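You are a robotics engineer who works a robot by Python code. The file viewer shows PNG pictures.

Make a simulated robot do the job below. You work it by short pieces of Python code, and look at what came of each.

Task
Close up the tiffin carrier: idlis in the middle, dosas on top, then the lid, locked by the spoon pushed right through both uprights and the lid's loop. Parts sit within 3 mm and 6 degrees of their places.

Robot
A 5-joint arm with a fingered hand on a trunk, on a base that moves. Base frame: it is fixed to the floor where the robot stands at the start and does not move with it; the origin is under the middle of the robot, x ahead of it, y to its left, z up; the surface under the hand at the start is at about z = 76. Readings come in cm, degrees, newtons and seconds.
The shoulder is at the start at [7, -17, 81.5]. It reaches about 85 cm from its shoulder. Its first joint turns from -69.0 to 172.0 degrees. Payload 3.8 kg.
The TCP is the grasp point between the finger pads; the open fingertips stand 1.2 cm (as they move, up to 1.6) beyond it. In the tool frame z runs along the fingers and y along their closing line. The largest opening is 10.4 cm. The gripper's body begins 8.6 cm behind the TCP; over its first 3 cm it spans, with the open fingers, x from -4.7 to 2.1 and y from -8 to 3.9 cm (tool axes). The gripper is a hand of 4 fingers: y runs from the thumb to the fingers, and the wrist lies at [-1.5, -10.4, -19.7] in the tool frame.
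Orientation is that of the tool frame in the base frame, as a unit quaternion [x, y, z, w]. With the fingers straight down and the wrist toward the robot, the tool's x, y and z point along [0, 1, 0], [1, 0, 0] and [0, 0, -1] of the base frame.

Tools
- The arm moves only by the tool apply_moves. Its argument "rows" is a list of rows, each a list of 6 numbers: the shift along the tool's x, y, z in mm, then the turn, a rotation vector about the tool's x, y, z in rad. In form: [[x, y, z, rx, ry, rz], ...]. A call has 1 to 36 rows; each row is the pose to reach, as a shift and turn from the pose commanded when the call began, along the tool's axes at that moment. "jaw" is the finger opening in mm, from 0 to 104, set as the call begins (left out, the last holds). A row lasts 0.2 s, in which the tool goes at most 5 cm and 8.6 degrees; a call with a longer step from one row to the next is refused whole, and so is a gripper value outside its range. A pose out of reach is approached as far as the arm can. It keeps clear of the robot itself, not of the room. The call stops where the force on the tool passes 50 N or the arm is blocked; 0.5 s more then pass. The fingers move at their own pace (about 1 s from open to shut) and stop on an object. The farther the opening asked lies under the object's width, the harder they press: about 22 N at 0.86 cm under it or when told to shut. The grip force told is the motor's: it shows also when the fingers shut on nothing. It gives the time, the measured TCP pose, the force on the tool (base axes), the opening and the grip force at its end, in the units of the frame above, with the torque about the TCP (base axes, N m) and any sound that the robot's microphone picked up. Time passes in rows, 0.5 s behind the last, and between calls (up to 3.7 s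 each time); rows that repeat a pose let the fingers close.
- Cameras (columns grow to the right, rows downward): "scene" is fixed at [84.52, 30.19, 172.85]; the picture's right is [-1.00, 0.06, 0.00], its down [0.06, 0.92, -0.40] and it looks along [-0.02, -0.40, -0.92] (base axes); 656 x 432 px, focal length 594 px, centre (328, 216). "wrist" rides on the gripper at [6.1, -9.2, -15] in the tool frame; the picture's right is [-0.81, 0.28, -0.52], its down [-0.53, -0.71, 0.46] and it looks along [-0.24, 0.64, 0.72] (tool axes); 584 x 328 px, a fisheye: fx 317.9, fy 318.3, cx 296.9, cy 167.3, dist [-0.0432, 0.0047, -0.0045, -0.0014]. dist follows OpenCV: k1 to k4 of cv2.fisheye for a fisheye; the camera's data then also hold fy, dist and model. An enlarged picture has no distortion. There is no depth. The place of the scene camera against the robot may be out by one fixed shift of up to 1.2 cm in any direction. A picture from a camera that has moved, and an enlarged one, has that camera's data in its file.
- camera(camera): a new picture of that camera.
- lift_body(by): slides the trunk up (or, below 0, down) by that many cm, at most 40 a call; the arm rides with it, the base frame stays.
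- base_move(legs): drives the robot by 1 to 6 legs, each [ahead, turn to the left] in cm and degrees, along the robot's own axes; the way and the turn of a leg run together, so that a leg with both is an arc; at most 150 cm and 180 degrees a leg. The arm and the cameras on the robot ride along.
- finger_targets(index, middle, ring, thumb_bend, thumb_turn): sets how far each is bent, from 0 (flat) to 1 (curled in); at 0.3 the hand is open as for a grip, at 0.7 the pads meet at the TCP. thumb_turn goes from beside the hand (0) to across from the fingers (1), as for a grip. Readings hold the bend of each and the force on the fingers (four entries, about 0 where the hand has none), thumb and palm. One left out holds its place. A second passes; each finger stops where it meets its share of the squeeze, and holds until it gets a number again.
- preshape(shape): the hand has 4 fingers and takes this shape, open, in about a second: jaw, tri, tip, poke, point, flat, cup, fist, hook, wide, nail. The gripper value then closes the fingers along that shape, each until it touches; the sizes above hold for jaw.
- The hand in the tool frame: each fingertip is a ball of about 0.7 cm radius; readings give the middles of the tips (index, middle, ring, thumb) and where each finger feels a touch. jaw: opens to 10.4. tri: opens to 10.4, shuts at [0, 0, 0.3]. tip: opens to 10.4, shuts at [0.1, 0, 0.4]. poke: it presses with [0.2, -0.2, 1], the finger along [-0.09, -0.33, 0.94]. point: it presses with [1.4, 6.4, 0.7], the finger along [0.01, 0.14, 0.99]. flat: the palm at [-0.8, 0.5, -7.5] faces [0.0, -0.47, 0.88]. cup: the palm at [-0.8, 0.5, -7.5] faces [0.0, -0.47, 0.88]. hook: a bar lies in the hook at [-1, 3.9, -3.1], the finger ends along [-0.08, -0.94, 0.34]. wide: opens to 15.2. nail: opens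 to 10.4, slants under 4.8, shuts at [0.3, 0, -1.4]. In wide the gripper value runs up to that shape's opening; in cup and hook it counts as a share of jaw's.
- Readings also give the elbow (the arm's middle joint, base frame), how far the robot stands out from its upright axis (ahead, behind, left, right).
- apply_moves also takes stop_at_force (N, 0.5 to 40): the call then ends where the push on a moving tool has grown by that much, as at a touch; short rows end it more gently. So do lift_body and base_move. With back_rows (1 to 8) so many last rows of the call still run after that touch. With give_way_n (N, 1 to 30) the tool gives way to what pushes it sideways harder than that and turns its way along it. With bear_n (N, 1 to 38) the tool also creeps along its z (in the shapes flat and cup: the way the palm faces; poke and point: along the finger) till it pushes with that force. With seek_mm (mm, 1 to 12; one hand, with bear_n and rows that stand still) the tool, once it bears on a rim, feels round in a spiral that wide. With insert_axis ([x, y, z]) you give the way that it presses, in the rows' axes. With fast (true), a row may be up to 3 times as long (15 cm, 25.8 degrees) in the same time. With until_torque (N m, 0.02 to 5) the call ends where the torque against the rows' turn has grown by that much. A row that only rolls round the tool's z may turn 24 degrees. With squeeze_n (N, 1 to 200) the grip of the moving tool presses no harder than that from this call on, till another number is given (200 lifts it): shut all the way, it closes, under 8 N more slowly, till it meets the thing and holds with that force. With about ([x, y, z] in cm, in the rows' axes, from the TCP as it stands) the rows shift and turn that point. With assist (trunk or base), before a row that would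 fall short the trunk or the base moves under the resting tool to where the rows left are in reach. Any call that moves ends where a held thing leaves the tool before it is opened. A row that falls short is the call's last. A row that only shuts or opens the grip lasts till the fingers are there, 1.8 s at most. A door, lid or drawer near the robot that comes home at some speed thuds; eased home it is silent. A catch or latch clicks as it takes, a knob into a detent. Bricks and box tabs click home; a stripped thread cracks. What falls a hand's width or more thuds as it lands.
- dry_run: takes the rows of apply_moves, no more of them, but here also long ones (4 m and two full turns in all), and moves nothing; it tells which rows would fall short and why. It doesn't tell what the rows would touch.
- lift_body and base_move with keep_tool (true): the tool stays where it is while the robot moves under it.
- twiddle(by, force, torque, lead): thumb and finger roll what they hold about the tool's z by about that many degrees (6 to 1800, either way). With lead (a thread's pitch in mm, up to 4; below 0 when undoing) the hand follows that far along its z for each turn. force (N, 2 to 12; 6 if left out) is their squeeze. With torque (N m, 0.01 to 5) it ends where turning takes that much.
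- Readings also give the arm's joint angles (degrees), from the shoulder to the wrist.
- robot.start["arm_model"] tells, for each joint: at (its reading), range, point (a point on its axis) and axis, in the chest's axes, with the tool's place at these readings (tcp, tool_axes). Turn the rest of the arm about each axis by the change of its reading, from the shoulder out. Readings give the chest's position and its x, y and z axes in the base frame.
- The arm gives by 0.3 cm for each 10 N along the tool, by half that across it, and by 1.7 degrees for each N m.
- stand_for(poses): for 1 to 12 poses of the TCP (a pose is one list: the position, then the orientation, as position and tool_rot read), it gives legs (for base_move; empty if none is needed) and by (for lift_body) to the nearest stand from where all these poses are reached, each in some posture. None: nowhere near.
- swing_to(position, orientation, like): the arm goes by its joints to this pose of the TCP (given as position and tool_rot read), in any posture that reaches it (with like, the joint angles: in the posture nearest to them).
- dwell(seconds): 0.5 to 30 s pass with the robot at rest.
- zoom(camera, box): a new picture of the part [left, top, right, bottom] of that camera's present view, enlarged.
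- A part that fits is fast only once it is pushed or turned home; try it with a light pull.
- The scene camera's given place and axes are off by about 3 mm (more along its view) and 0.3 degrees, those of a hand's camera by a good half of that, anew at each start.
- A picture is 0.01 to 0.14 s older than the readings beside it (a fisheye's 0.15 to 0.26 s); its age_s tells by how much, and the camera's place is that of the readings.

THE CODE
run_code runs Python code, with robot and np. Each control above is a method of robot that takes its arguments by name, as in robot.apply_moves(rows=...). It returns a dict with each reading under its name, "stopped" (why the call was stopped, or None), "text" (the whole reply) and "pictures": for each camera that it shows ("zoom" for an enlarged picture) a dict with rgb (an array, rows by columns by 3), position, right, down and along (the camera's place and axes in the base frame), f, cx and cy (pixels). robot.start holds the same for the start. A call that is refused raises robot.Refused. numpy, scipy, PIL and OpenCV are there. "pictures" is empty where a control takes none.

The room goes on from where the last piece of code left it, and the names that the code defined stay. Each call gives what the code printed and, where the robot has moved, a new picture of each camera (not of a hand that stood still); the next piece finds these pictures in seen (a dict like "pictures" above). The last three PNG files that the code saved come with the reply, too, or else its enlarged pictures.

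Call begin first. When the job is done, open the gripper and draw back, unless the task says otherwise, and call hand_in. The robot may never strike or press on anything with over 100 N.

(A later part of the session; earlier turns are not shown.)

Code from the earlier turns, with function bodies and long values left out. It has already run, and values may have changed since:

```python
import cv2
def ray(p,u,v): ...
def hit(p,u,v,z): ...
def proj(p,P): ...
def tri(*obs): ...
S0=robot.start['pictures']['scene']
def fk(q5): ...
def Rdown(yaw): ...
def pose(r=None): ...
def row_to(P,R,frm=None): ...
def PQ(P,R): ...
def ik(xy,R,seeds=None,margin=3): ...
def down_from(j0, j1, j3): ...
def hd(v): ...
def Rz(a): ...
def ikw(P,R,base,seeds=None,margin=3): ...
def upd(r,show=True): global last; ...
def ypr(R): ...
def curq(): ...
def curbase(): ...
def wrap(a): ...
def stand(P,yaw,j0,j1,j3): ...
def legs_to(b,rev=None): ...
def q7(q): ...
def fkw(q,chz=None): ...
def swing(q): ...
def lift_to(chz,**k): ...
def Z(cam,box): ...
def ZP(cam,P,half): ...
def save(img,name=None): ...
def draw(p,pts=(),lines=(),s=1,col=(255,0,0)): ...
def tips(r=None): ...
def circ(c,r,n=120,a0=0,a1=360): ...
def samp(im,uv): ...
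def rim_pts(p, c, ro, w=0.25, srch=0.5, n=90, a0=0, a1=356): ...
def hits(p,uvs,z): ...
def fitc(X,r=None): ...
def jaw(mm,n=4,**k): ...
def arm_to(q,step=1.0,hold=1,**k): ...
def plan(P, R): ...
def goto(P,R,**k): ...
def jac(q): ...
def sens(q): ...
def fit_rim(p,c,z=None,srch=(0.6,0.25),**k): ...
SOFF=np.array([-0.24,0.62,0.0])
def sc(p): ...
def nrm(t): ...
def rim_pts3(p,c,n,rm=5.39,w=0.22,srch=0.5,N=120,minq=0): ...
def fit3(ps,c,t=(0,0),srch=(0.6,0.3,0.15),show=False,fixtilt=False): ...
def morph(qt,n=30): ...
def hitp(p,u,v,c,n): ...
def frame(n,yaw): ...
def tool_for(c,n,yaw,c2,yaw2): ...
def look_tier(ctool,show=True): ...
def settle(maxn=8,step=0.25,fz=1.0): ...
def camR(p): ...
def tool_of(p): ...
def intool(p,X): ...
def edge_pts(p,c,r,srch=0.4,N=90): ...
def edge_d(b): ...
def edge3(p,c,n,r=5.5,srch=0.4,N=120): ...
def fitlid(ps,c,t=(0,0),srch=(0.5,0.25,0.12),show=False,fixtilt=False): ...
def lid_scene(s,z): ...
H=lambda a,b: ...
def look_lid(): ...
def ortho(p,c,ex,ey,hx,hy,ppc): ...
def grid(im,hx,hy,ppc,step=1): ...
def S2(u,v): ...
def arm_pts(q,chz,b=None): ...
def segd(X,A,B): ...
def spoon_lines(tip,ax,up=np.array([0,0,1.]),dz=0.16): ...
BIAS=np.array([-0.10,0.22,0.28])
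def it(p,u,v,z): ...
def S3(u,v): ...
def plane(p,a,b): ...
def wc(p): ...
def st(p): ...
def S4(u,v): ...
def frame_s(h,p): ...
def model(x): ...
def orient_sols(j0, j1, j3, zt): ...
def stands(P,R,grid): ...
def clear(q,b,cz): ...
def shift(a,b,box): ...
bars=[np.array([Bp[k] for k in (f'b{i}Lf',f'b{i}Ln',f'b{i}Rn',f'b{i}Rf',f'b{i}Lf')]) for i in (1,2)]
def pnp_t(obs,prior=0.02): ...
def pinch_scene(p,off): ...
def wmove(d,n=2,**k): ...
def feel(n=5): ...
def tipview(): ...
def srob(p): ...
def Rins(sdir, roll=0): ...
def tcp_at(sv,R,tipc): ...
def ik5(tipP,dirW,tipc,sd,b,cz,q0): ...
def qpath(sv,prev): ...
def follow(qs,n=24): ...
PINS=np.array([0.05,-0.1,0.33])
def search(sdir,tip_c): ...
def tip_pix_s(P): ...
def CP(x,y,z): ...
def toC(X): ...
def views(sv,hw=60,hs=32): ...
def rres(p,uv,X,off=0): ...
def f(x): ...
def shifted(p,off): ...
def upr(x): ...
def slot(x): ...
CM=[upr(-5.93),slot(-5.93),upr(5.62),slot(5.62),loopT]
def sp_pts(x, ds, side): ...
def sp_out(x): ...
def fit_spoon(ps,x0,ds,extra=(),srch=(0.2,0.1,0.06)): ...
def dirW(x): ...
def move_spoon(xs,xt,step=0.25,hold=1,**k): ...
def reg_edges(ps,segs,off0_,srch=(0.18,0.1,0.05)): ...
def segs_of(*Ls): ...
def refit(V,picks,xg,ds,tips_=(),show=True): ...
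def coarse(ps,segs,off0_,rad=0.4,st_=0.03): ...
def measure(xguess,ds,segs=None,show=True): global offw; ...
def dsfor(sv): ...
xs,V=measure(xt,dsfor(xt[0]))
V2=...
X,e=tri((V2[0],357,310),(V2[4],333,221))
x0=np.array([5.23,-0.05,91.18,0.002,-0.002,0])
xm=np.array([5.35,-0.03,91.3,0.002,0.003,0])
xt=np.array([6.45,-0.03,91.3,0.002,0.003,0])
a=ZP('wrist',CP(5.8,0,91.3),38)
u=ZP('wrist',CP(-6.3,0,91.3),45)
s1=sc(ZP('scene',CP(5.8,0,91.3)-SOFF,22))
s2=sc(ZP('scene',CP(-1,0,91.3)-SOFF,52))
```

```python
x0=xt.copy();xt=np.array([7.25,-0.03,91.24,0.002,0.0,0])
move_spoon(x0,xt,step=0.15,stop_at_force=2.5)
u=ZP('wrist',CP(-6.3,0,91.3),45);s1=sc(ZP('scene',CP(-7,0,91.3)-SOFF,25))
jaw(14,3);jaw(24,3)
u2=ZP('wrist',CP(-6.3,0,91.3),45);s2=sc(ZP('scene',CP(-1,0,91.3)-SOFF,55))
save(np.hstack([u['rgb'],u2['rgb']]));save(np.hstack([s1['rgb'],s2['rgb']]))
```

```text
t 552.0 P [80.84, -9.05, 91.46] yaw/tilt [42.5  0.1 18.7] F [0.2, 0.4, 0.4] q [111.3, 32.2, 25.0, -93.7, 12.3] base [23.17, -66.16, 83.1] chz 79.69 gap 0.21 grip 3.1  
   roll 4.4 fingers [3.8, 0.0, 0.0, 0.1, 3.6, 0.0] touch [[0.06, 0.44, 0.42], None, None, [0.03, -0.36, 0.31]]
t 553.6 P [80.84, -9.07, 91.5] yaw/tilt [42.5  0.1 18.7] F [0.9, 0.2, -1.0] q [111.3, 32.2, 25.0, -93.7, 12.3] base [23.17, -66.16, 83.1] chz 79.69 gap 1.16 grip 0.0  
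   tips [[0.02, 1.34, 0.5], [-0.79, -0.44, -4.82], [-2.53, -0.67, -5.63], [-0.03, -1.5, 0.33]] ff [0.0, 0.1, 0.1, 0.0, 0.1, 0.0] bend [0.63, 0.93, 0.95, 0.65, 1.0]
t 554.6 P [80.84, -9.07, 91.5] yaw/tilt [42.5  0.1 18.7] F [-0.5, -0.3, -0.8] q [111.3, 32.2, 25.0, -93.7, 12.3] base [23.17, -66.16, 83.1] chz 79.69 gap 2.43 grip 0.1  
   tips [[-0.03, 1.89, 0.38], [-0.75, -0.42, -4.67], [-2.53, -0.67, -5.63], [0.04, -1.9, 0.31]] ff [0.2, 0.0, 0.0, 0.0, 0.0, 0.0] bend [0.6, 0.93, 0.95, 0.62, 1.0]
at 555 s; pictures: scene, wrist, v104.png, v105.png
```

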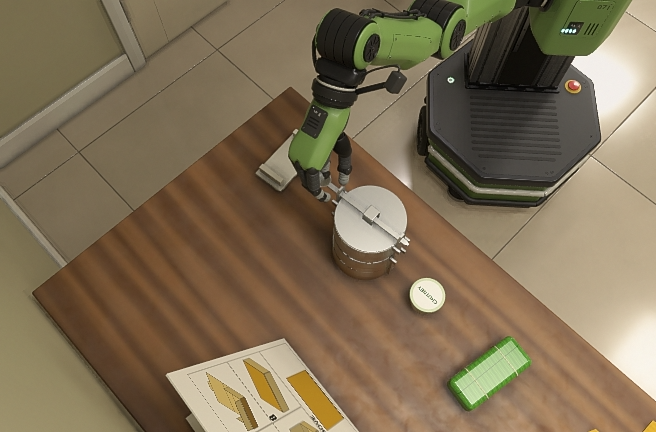

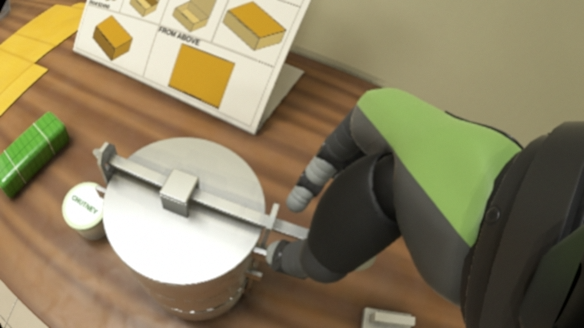

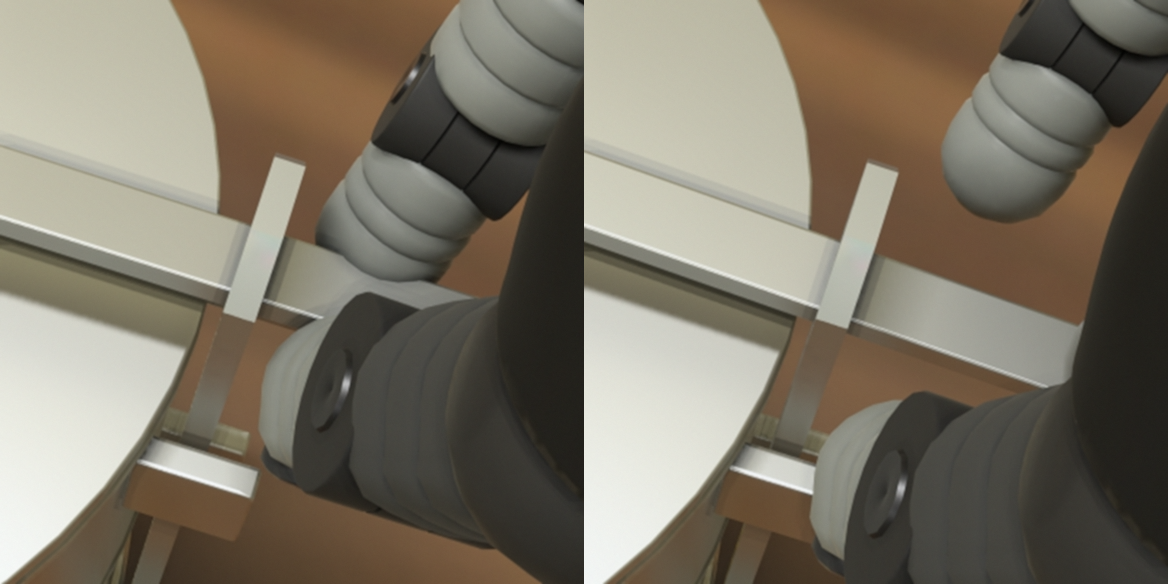

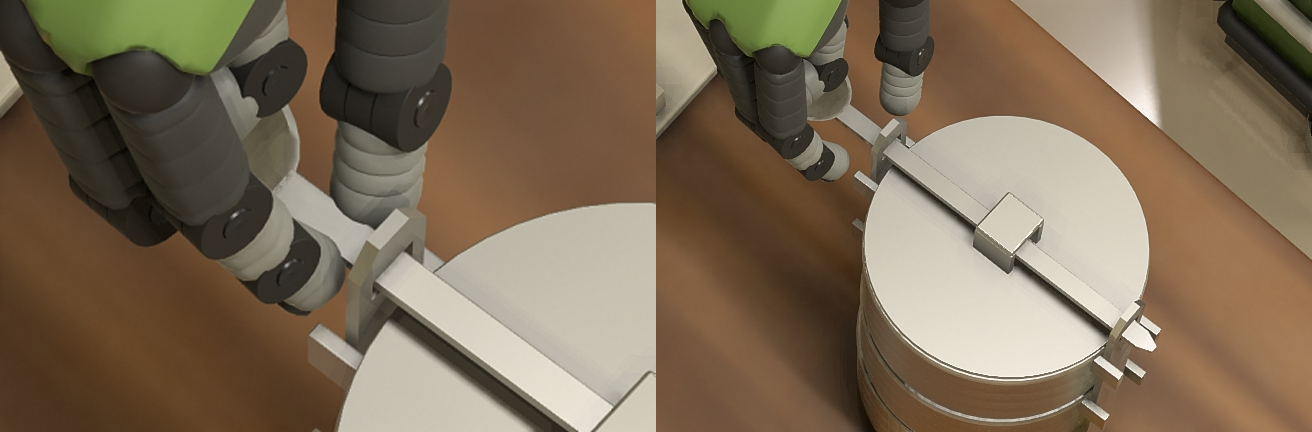

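```python
r=upd(robot.lift_body(by=4,stop_at_force=3))
def move_hand(dC,step=0.5,**k):
    x0=np.array([0,0,0,0,0,0.]);x1=np.r_[dC,0,0,0];return move_spoon(x0,x1,step=step,**k)
move_hand([-8.2,0,0],step=0.8)
jaw(4,5,squeeze_n=2)
c=ZP('wrist',CP(-9,0,91.3),60);b=ZP('wrist',CP(2.5,0,91.5),60)
s2=sc(ZP('scene',CP(-3,0,91.3)-SOFF,60));s1=sc(ZP('scene',CP(-9.5,0,91.3)-SOFF,25))
save(np.hstack([c['rgb'],b['rgb']]));save(np.hstack([s1['rgb'],s2['rgb']]))
```

```text
t 557.6 P [80.92, -9.01, 95.72] yaw/tilt [42.5 -0.1 18.9] F [0.0, 0.8, -0.1] q [111.5, 32.2, 25.0, -93.8, 12.3] base [23.17, -66.16, 83.1] chz 83.47 gap 2.43 grip 0.1  
t 560.6 P [86.72, -14.75, 95.61] yaw/tilt [42.7 -0.9 19. ] F [0.4, -0.1, 1.1] q [116.0, 39.1, 20.9, -92.5, 4.7] base [23.17, -66.16, 83.1] chz 83.47 gap 2.43 grip 0.1  
   roll 4.0 fingers [0.1, 0.0, 0.0, 0.1, 0.0, 0.0] touch None
t 562.7 P [86.76, -14.59, 95.67] yaw/tilt [42.7 -0.9 19. ] F [0.6, -0.3, 0.2] q [115.9, 39.1, 21.0, -92.6, 4.8] base [23.17, -66.16, 83.1] chz 83.47 gap 0.53 grip 0.0  
   tips [[0.08, 0.94, 0.35], [-0.88, -0.39, -4.75], [-2.52, -0.67, -5.44], [-0.04, -1.0, 0.37]] ff [0.0, 0.1, 0.0, 0.0, 0.0, 0.0] bend [0.68, 0.93, 0.95, 0.68, 1.0]
at 563 s; pictures: scene, wrist, v106.png, v107.png
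```

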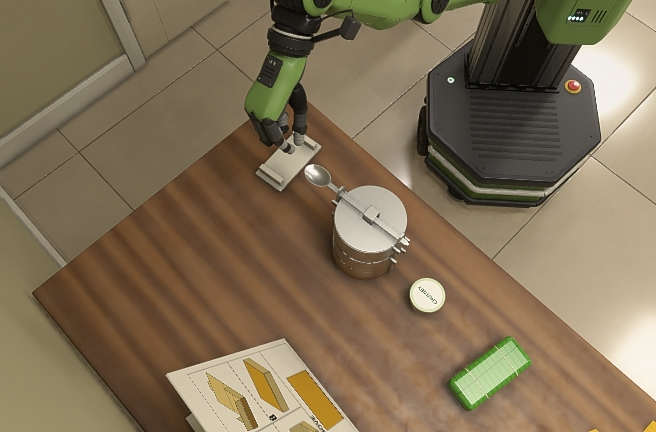

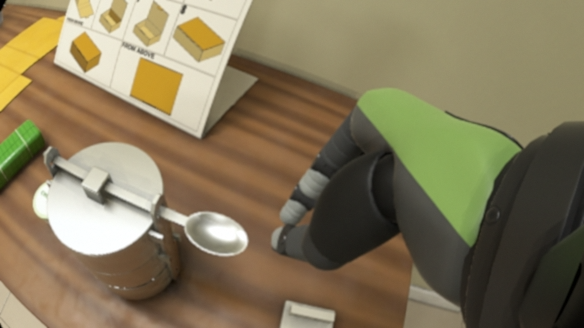

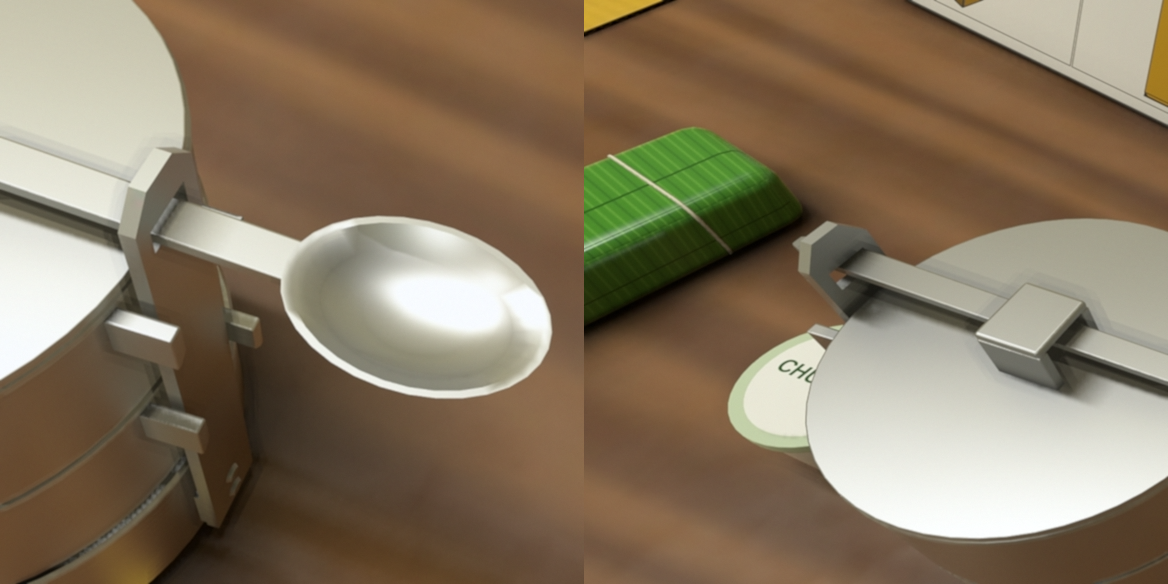

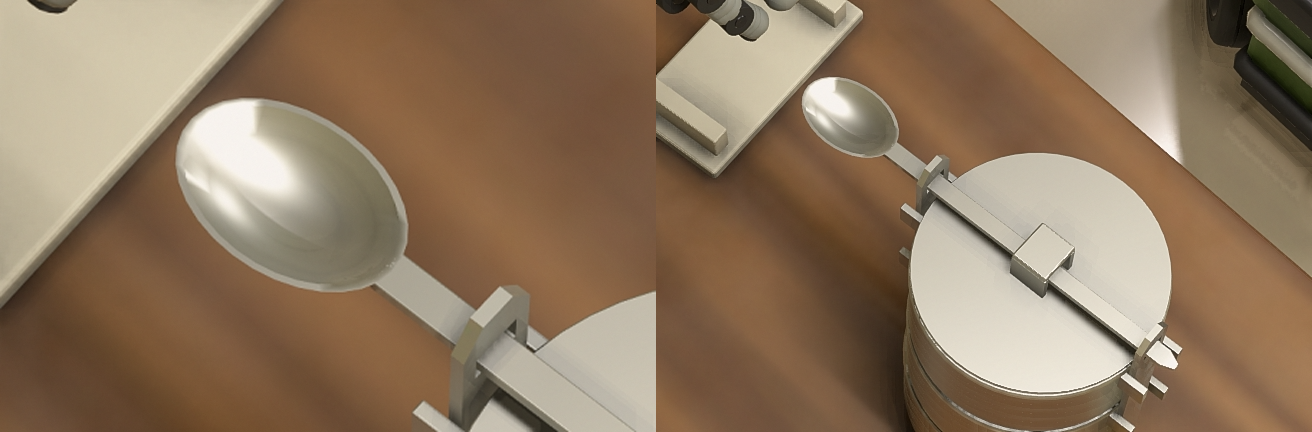

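```python
def neck_state(s1,end,n1,n2):
    print('bowl end',toC(hit(s1,*end,91.2)),'neck',toC(hit(s1,*n1,91.22)),toC(hit(s1,*n2,91.22)))
neck_state(s1,(193,114),(374,284),(404,254))
Pw_,Rw_=tool_of(c);pc=toC(Pw_+np.array([-.1,.22,-.1])+Rw_@(PINS+BIAS));print('pinch about',pc)
upd(robot.lift_body(by=-4.05,stop_at_force=3))
c=ZP('wrist',CP(-13.5,0,91.3),55);s1=sc(ZP('scene',CP(-12,0,91.3)-SOFF,30))
save(c['rgb']);save(draw(s1,pts=[CP(-15.1,0,91.2)],s=2))
Pw_,Rw_=tool_of(c);print('pinch about',toC(Pw_+np.array([-.1,.22,-.1])+Rw_@(PINS+BIAS)))
```

```text
bowl end [-12.83  -0.01  91.2 ] neck [-8.13  0.46 91.22] [-8.12 -0.34 91.22]
pinch about [-14.88   0.08  94.73]
t 565.7 P [86.6, -14.71, 91.58] yaw/tilt [42.7 -0.9 19. ] F [-0.2, -0.4, -0.6] q [115.9, 39.1, 20.9, -92.6, 4.8] base [23.17, -66.16, 83.1] chz 79.6 gap 0.51 grip 0.1  
pinch about [-14.76   0.2   90.74]
at 566 s; pictures: scene, wrist, v108.png, v109.png
```

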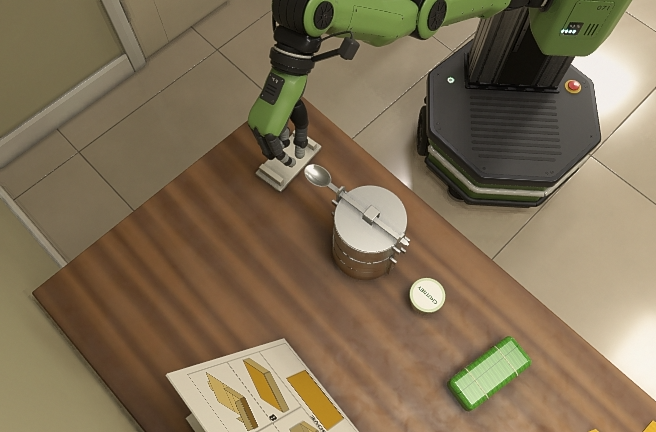

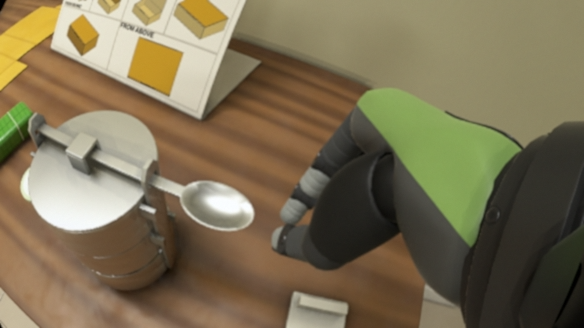

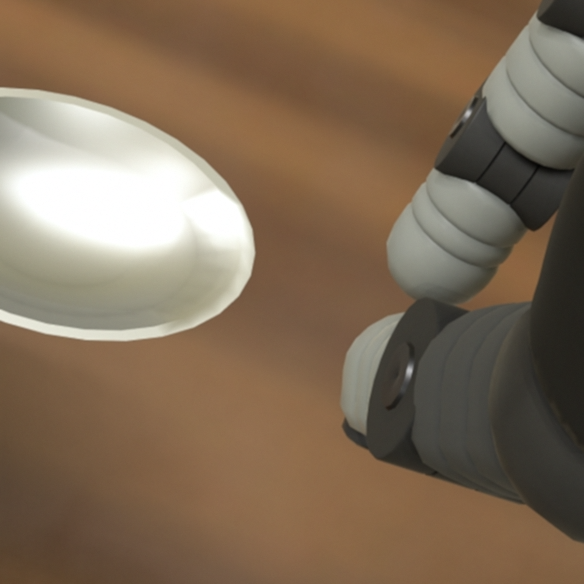

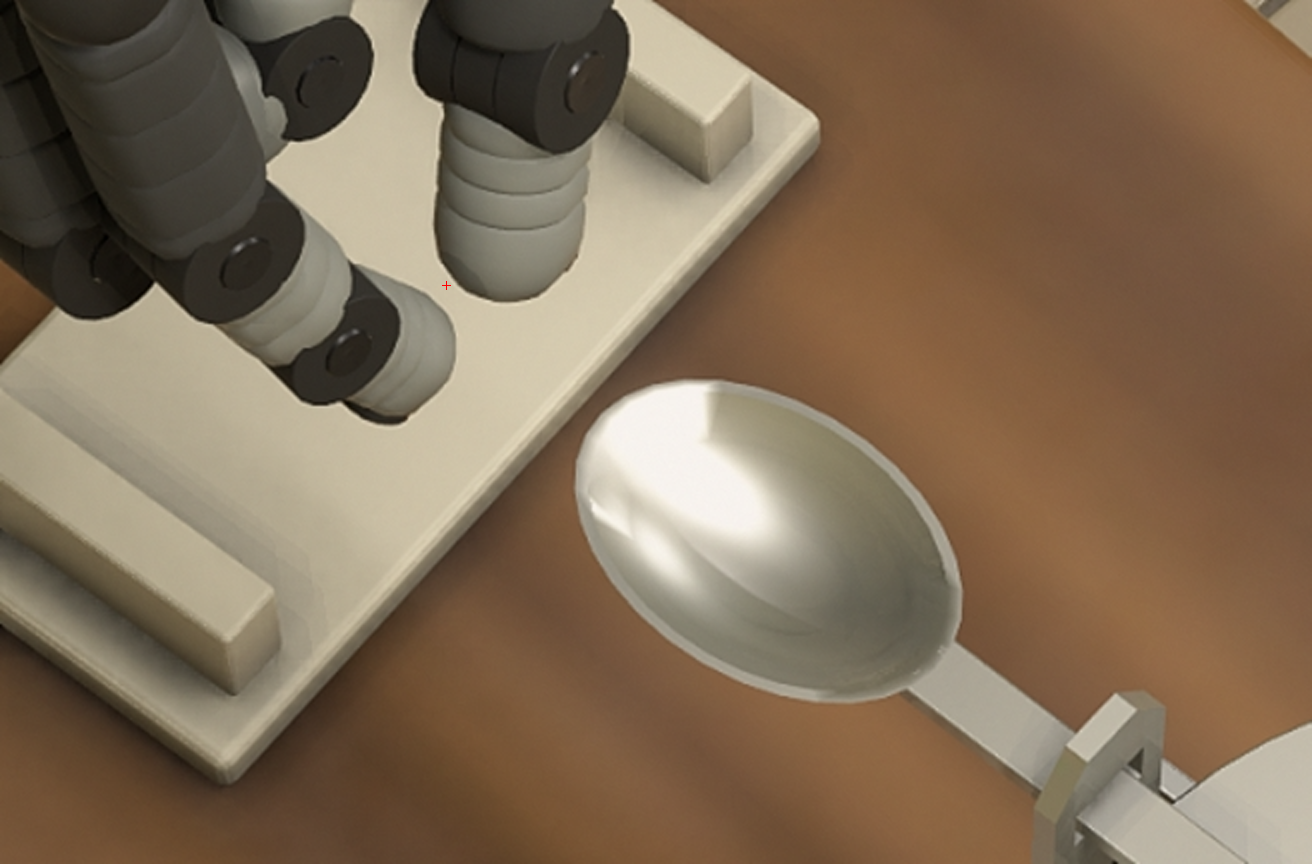

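```python
move_hand([3.3,0,0],step=0.2,stop_at_force=2.5)
def look_push():
    c=ZP('wrist',CP(-8,0,91.3),55);s1=sc(Z('scene',[305,160,355,210]));s2=sc(Z('scene',[385,222,425,262]))
    save(c['rgb']);save(np.hstack([draw(s1,lines=CM)[:,110:546],s1['rgb'][:,110:546],draw(s2,lines=CM)[:,110:546]]));return c,s1,s2
c,s1,s2=look_push()
```

```text
t 569.8 P [84.26, -12.41, 91.62] yaw/tilt [42.6 -0.3 18.7] F [-0.1, -0.1, 0.5] q [114.0, 36.2, 22.8, -93.4, 7.8] base [23.17, -66.16, 83.1] chz 79.6 gap 0.51 grip 0.1  
   roll 4.7 fingers [0.0, 0.1, 0.0, 0.0, 0.3, 0.0] touch None
at 570 s; pictures: scene, wrist, v110.png, v111.png
```

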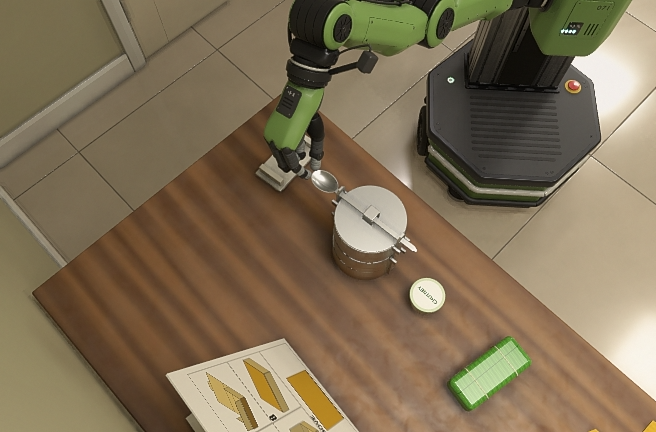

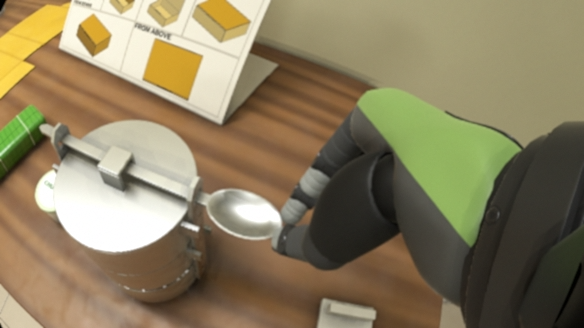

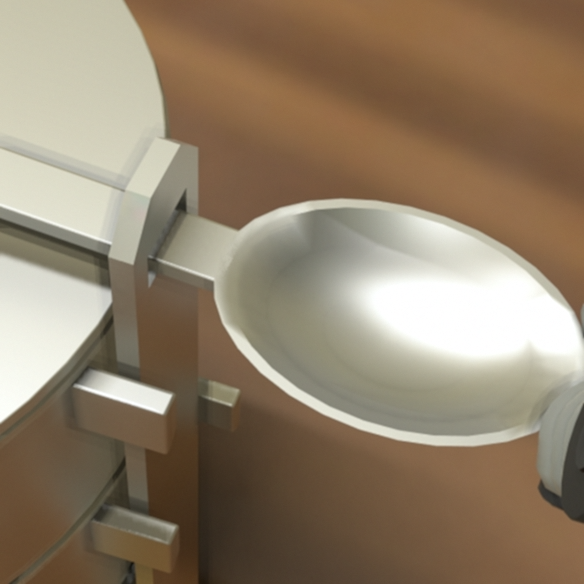

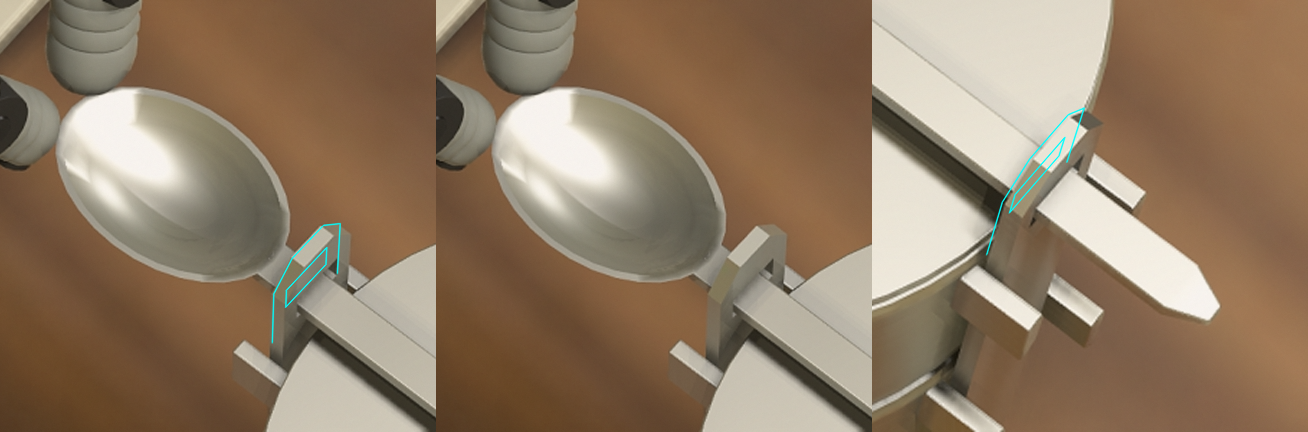

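```python
n1=toC(hit(s1,368,274,91.22));n2=toC(hit(s1,395,245,91.22));print(n1,n2,'tip',toC(hit(s2,1213-872+110,314,91.2)))
gap=-5.93-(n1[0]+n2[0])/2;print(gap)
move_hand([float(min(gap-0.13,0.8)),0,0],step=0.1,stop_at_force=2.0)
c,s1,s2=look_push()
```

```text
[-6.64  0.48 91.22] [-6.65 -0.26 91.22] tip [ 8.64  0.01 91.2 ]
0.71450626071434
t 571.3 P [83.84, -12.02, 91.54] yaw/tilt [42.6 -0.  18.6] F [-0.3, 0.3, 0.5] q [113.4, 35.7, 23.3, -93.8, 8.4] base [23.17, -66.16, 83.1] chz 79.6 gap 0.52 grip 0.0  
   roll 4.4 fingers [0.0, 0.1, 0.1, 0.1, 0.1, 0.0] touch None
at 571 s; pictures: scene, wrist, v112.png, v113.png
```

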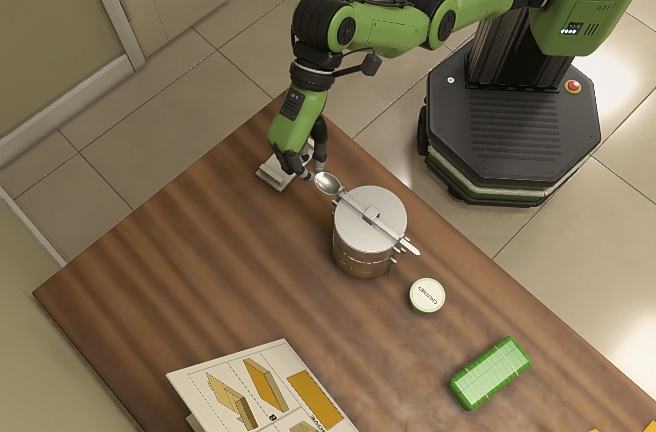

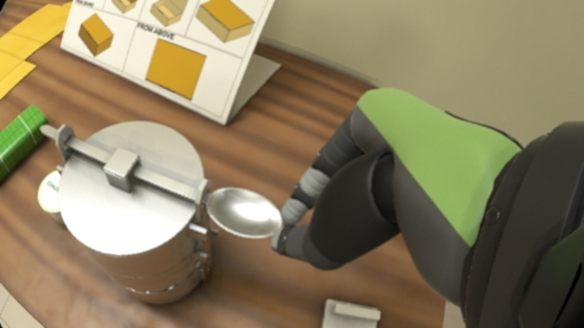

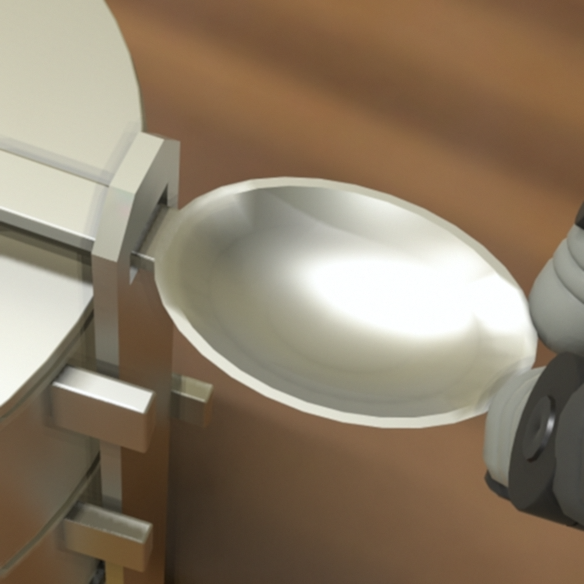

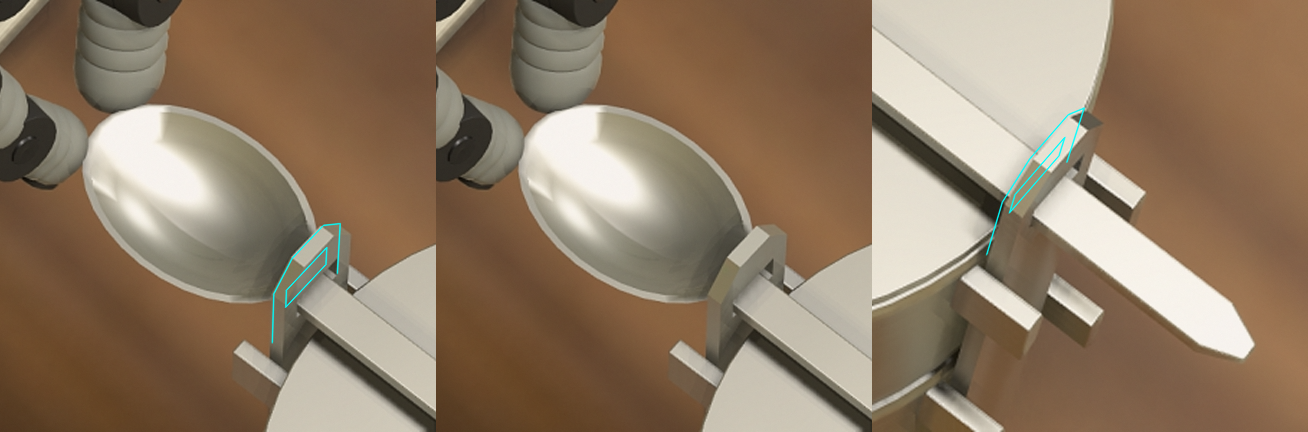

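```python
move_hand([-9,0,0],step=0.6)
jaw(60,4)
upd(robot.lift_body(by=-3))
v1=ZP('wrist',CP(-2,-2,84),60);v2=ZP('wrist',CP(-4,-3.5,83),28)
save(np.hstack([v1['rgb'],v2['rgb']]))
upd(robot.lift_body(by=28))
jaw(104,4)
Sf=sc(Z('scene',[308,165,428,285]))
print('lid',lid_scene(Sf,89.82))
save(cv2.resize(Sf['rgb'],None,fx=2,fy=2,interpolation=cv2.INTER_CUBIC)[:,220:1100])
sN=robot.camera(camera='scene')['pictures']['scene']
for n,box in dict(card=(160,335,360,431),chutney=(402,272,452,320),green=(440,330,540,415)).items(): print(n,shift(S0['rgb'],sN['rgb'],box))
sR=sc(Z('scene',[245,108,335,198]));save(draw(sR,lines=bars))
```

```text
t 574.8 P [90.49, -18.47, 91.51] yaw/tilt [42.7 -2.7 19. ] F [-0.5, 0.0, -0.3] q [118.7, 43.5, 18.9, -90.8, -0.5] base [23.17, -66.16, 83.1] chz 79.6 gap 0.52 grip 0.0  
   roll 2.1 fingers [0.0, 0.0, 0.0, 0.1, 0.1, 0.0] touch None
t 576.6 P [90.49, -18.45, 91.5] yaw/tilt [42.7 -2.7 19. ] F [0.5, 0.1, -0.6] q [118.7, 43.5, 18.9, -90.8, -0.5] base [23.17, -66.16, 83.1] chz 79.6 gap 5.89 grip 0.1  
   tips [[0.01, 3.71, 0.37], [-0.88, -0.39, -4.75], [-2.52, -0.67, -5.44], [0.01, -3.83, 0.33]] ff [0.0, 0.0, 0.0, 0.0, 0.1, 0.0] bend [0.47, 0.93, 0.95, 0.47, 1.0]
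t 577.6 P [90.34, -18.37, 88.56] yaw/tilt [42.7 -2.6 19. ] F [0.3, 0.5, -0.5] q [118.7, 43.5, 18.8, -90.8, -0.5] base [23.17, -66.16, 83.1] chz 76.72 gap 5.89 grip 0.2  
t 581.3 P [90.26, -18.26, 116.44] yaw/tilt [42.7 -2.6 19. ] F [-0.7, 0.2, -0.8] q [118.6, 43.5, 18.8, -90.7, -0.5] base [23.17, -66.16, 83.1] chz 104.48 gap 5.89 grip 0.0  
t 587.1 P [90.26, -18.29, 116.49] yaw/tilt [42.7 -2.6 19. ] F [0.2, 0.4, 0.5] q [118.6, 43.5, 18.9, -90.8, -0.5] base [23.17, -66.16, 83.1] chz 104.48 gap 9.87 grip 0.1  
   tips [[-0.04, 5.86, 0.25], [-0.88, -0.39, -4.75], [-2.52, -0.67, -5.44], [0.01, -5.9, 0.25]] ff [0.0, 0.1, 0.0, 0.0, 0.1, 0.1] bend [0.3, 0.93, 0.95, 0.34, 0.97]
lid (array([75.57, -4.17, 89.82]), np.float64(0.007901764701754299))
card [0.01 0.03]
chutney [-0.02 -0.  ]
green [-0.02 -0.01]
at 587 s; pictures: scene, wrist, v114.png, v115.png, v116.png
```

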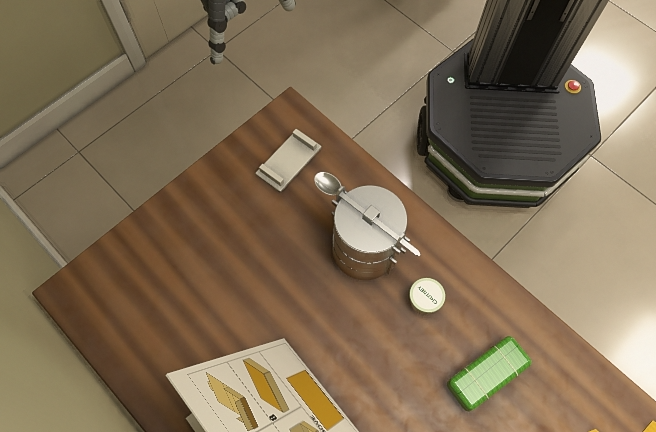

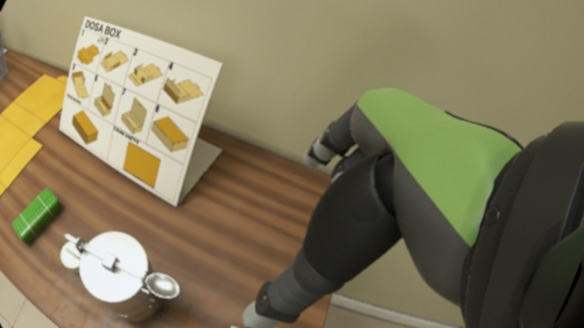

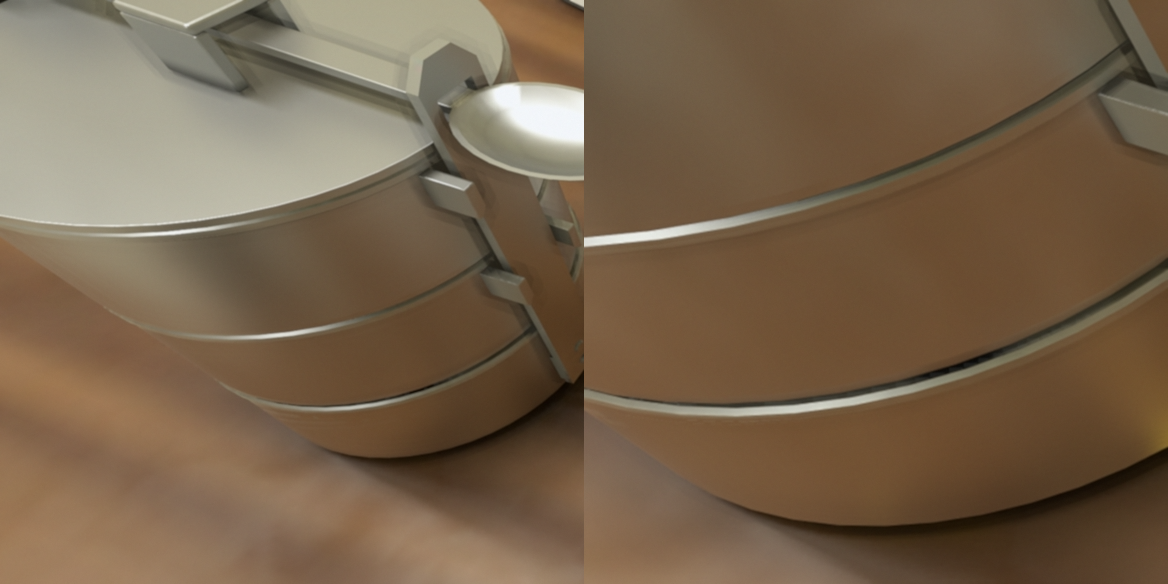

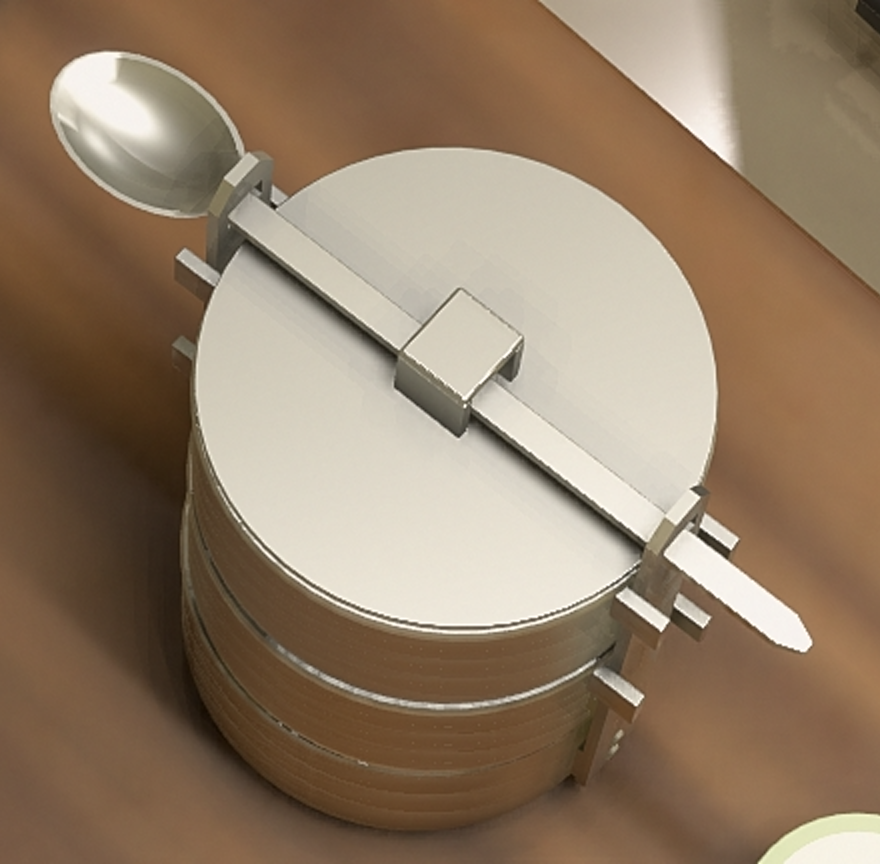

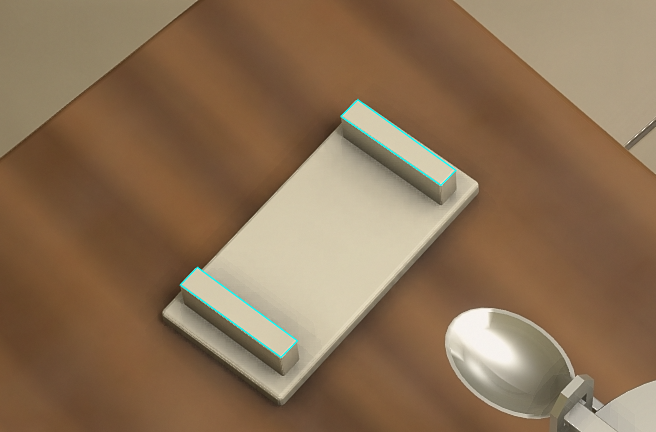

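Request:
hand_in()

```text
Handed in.
```

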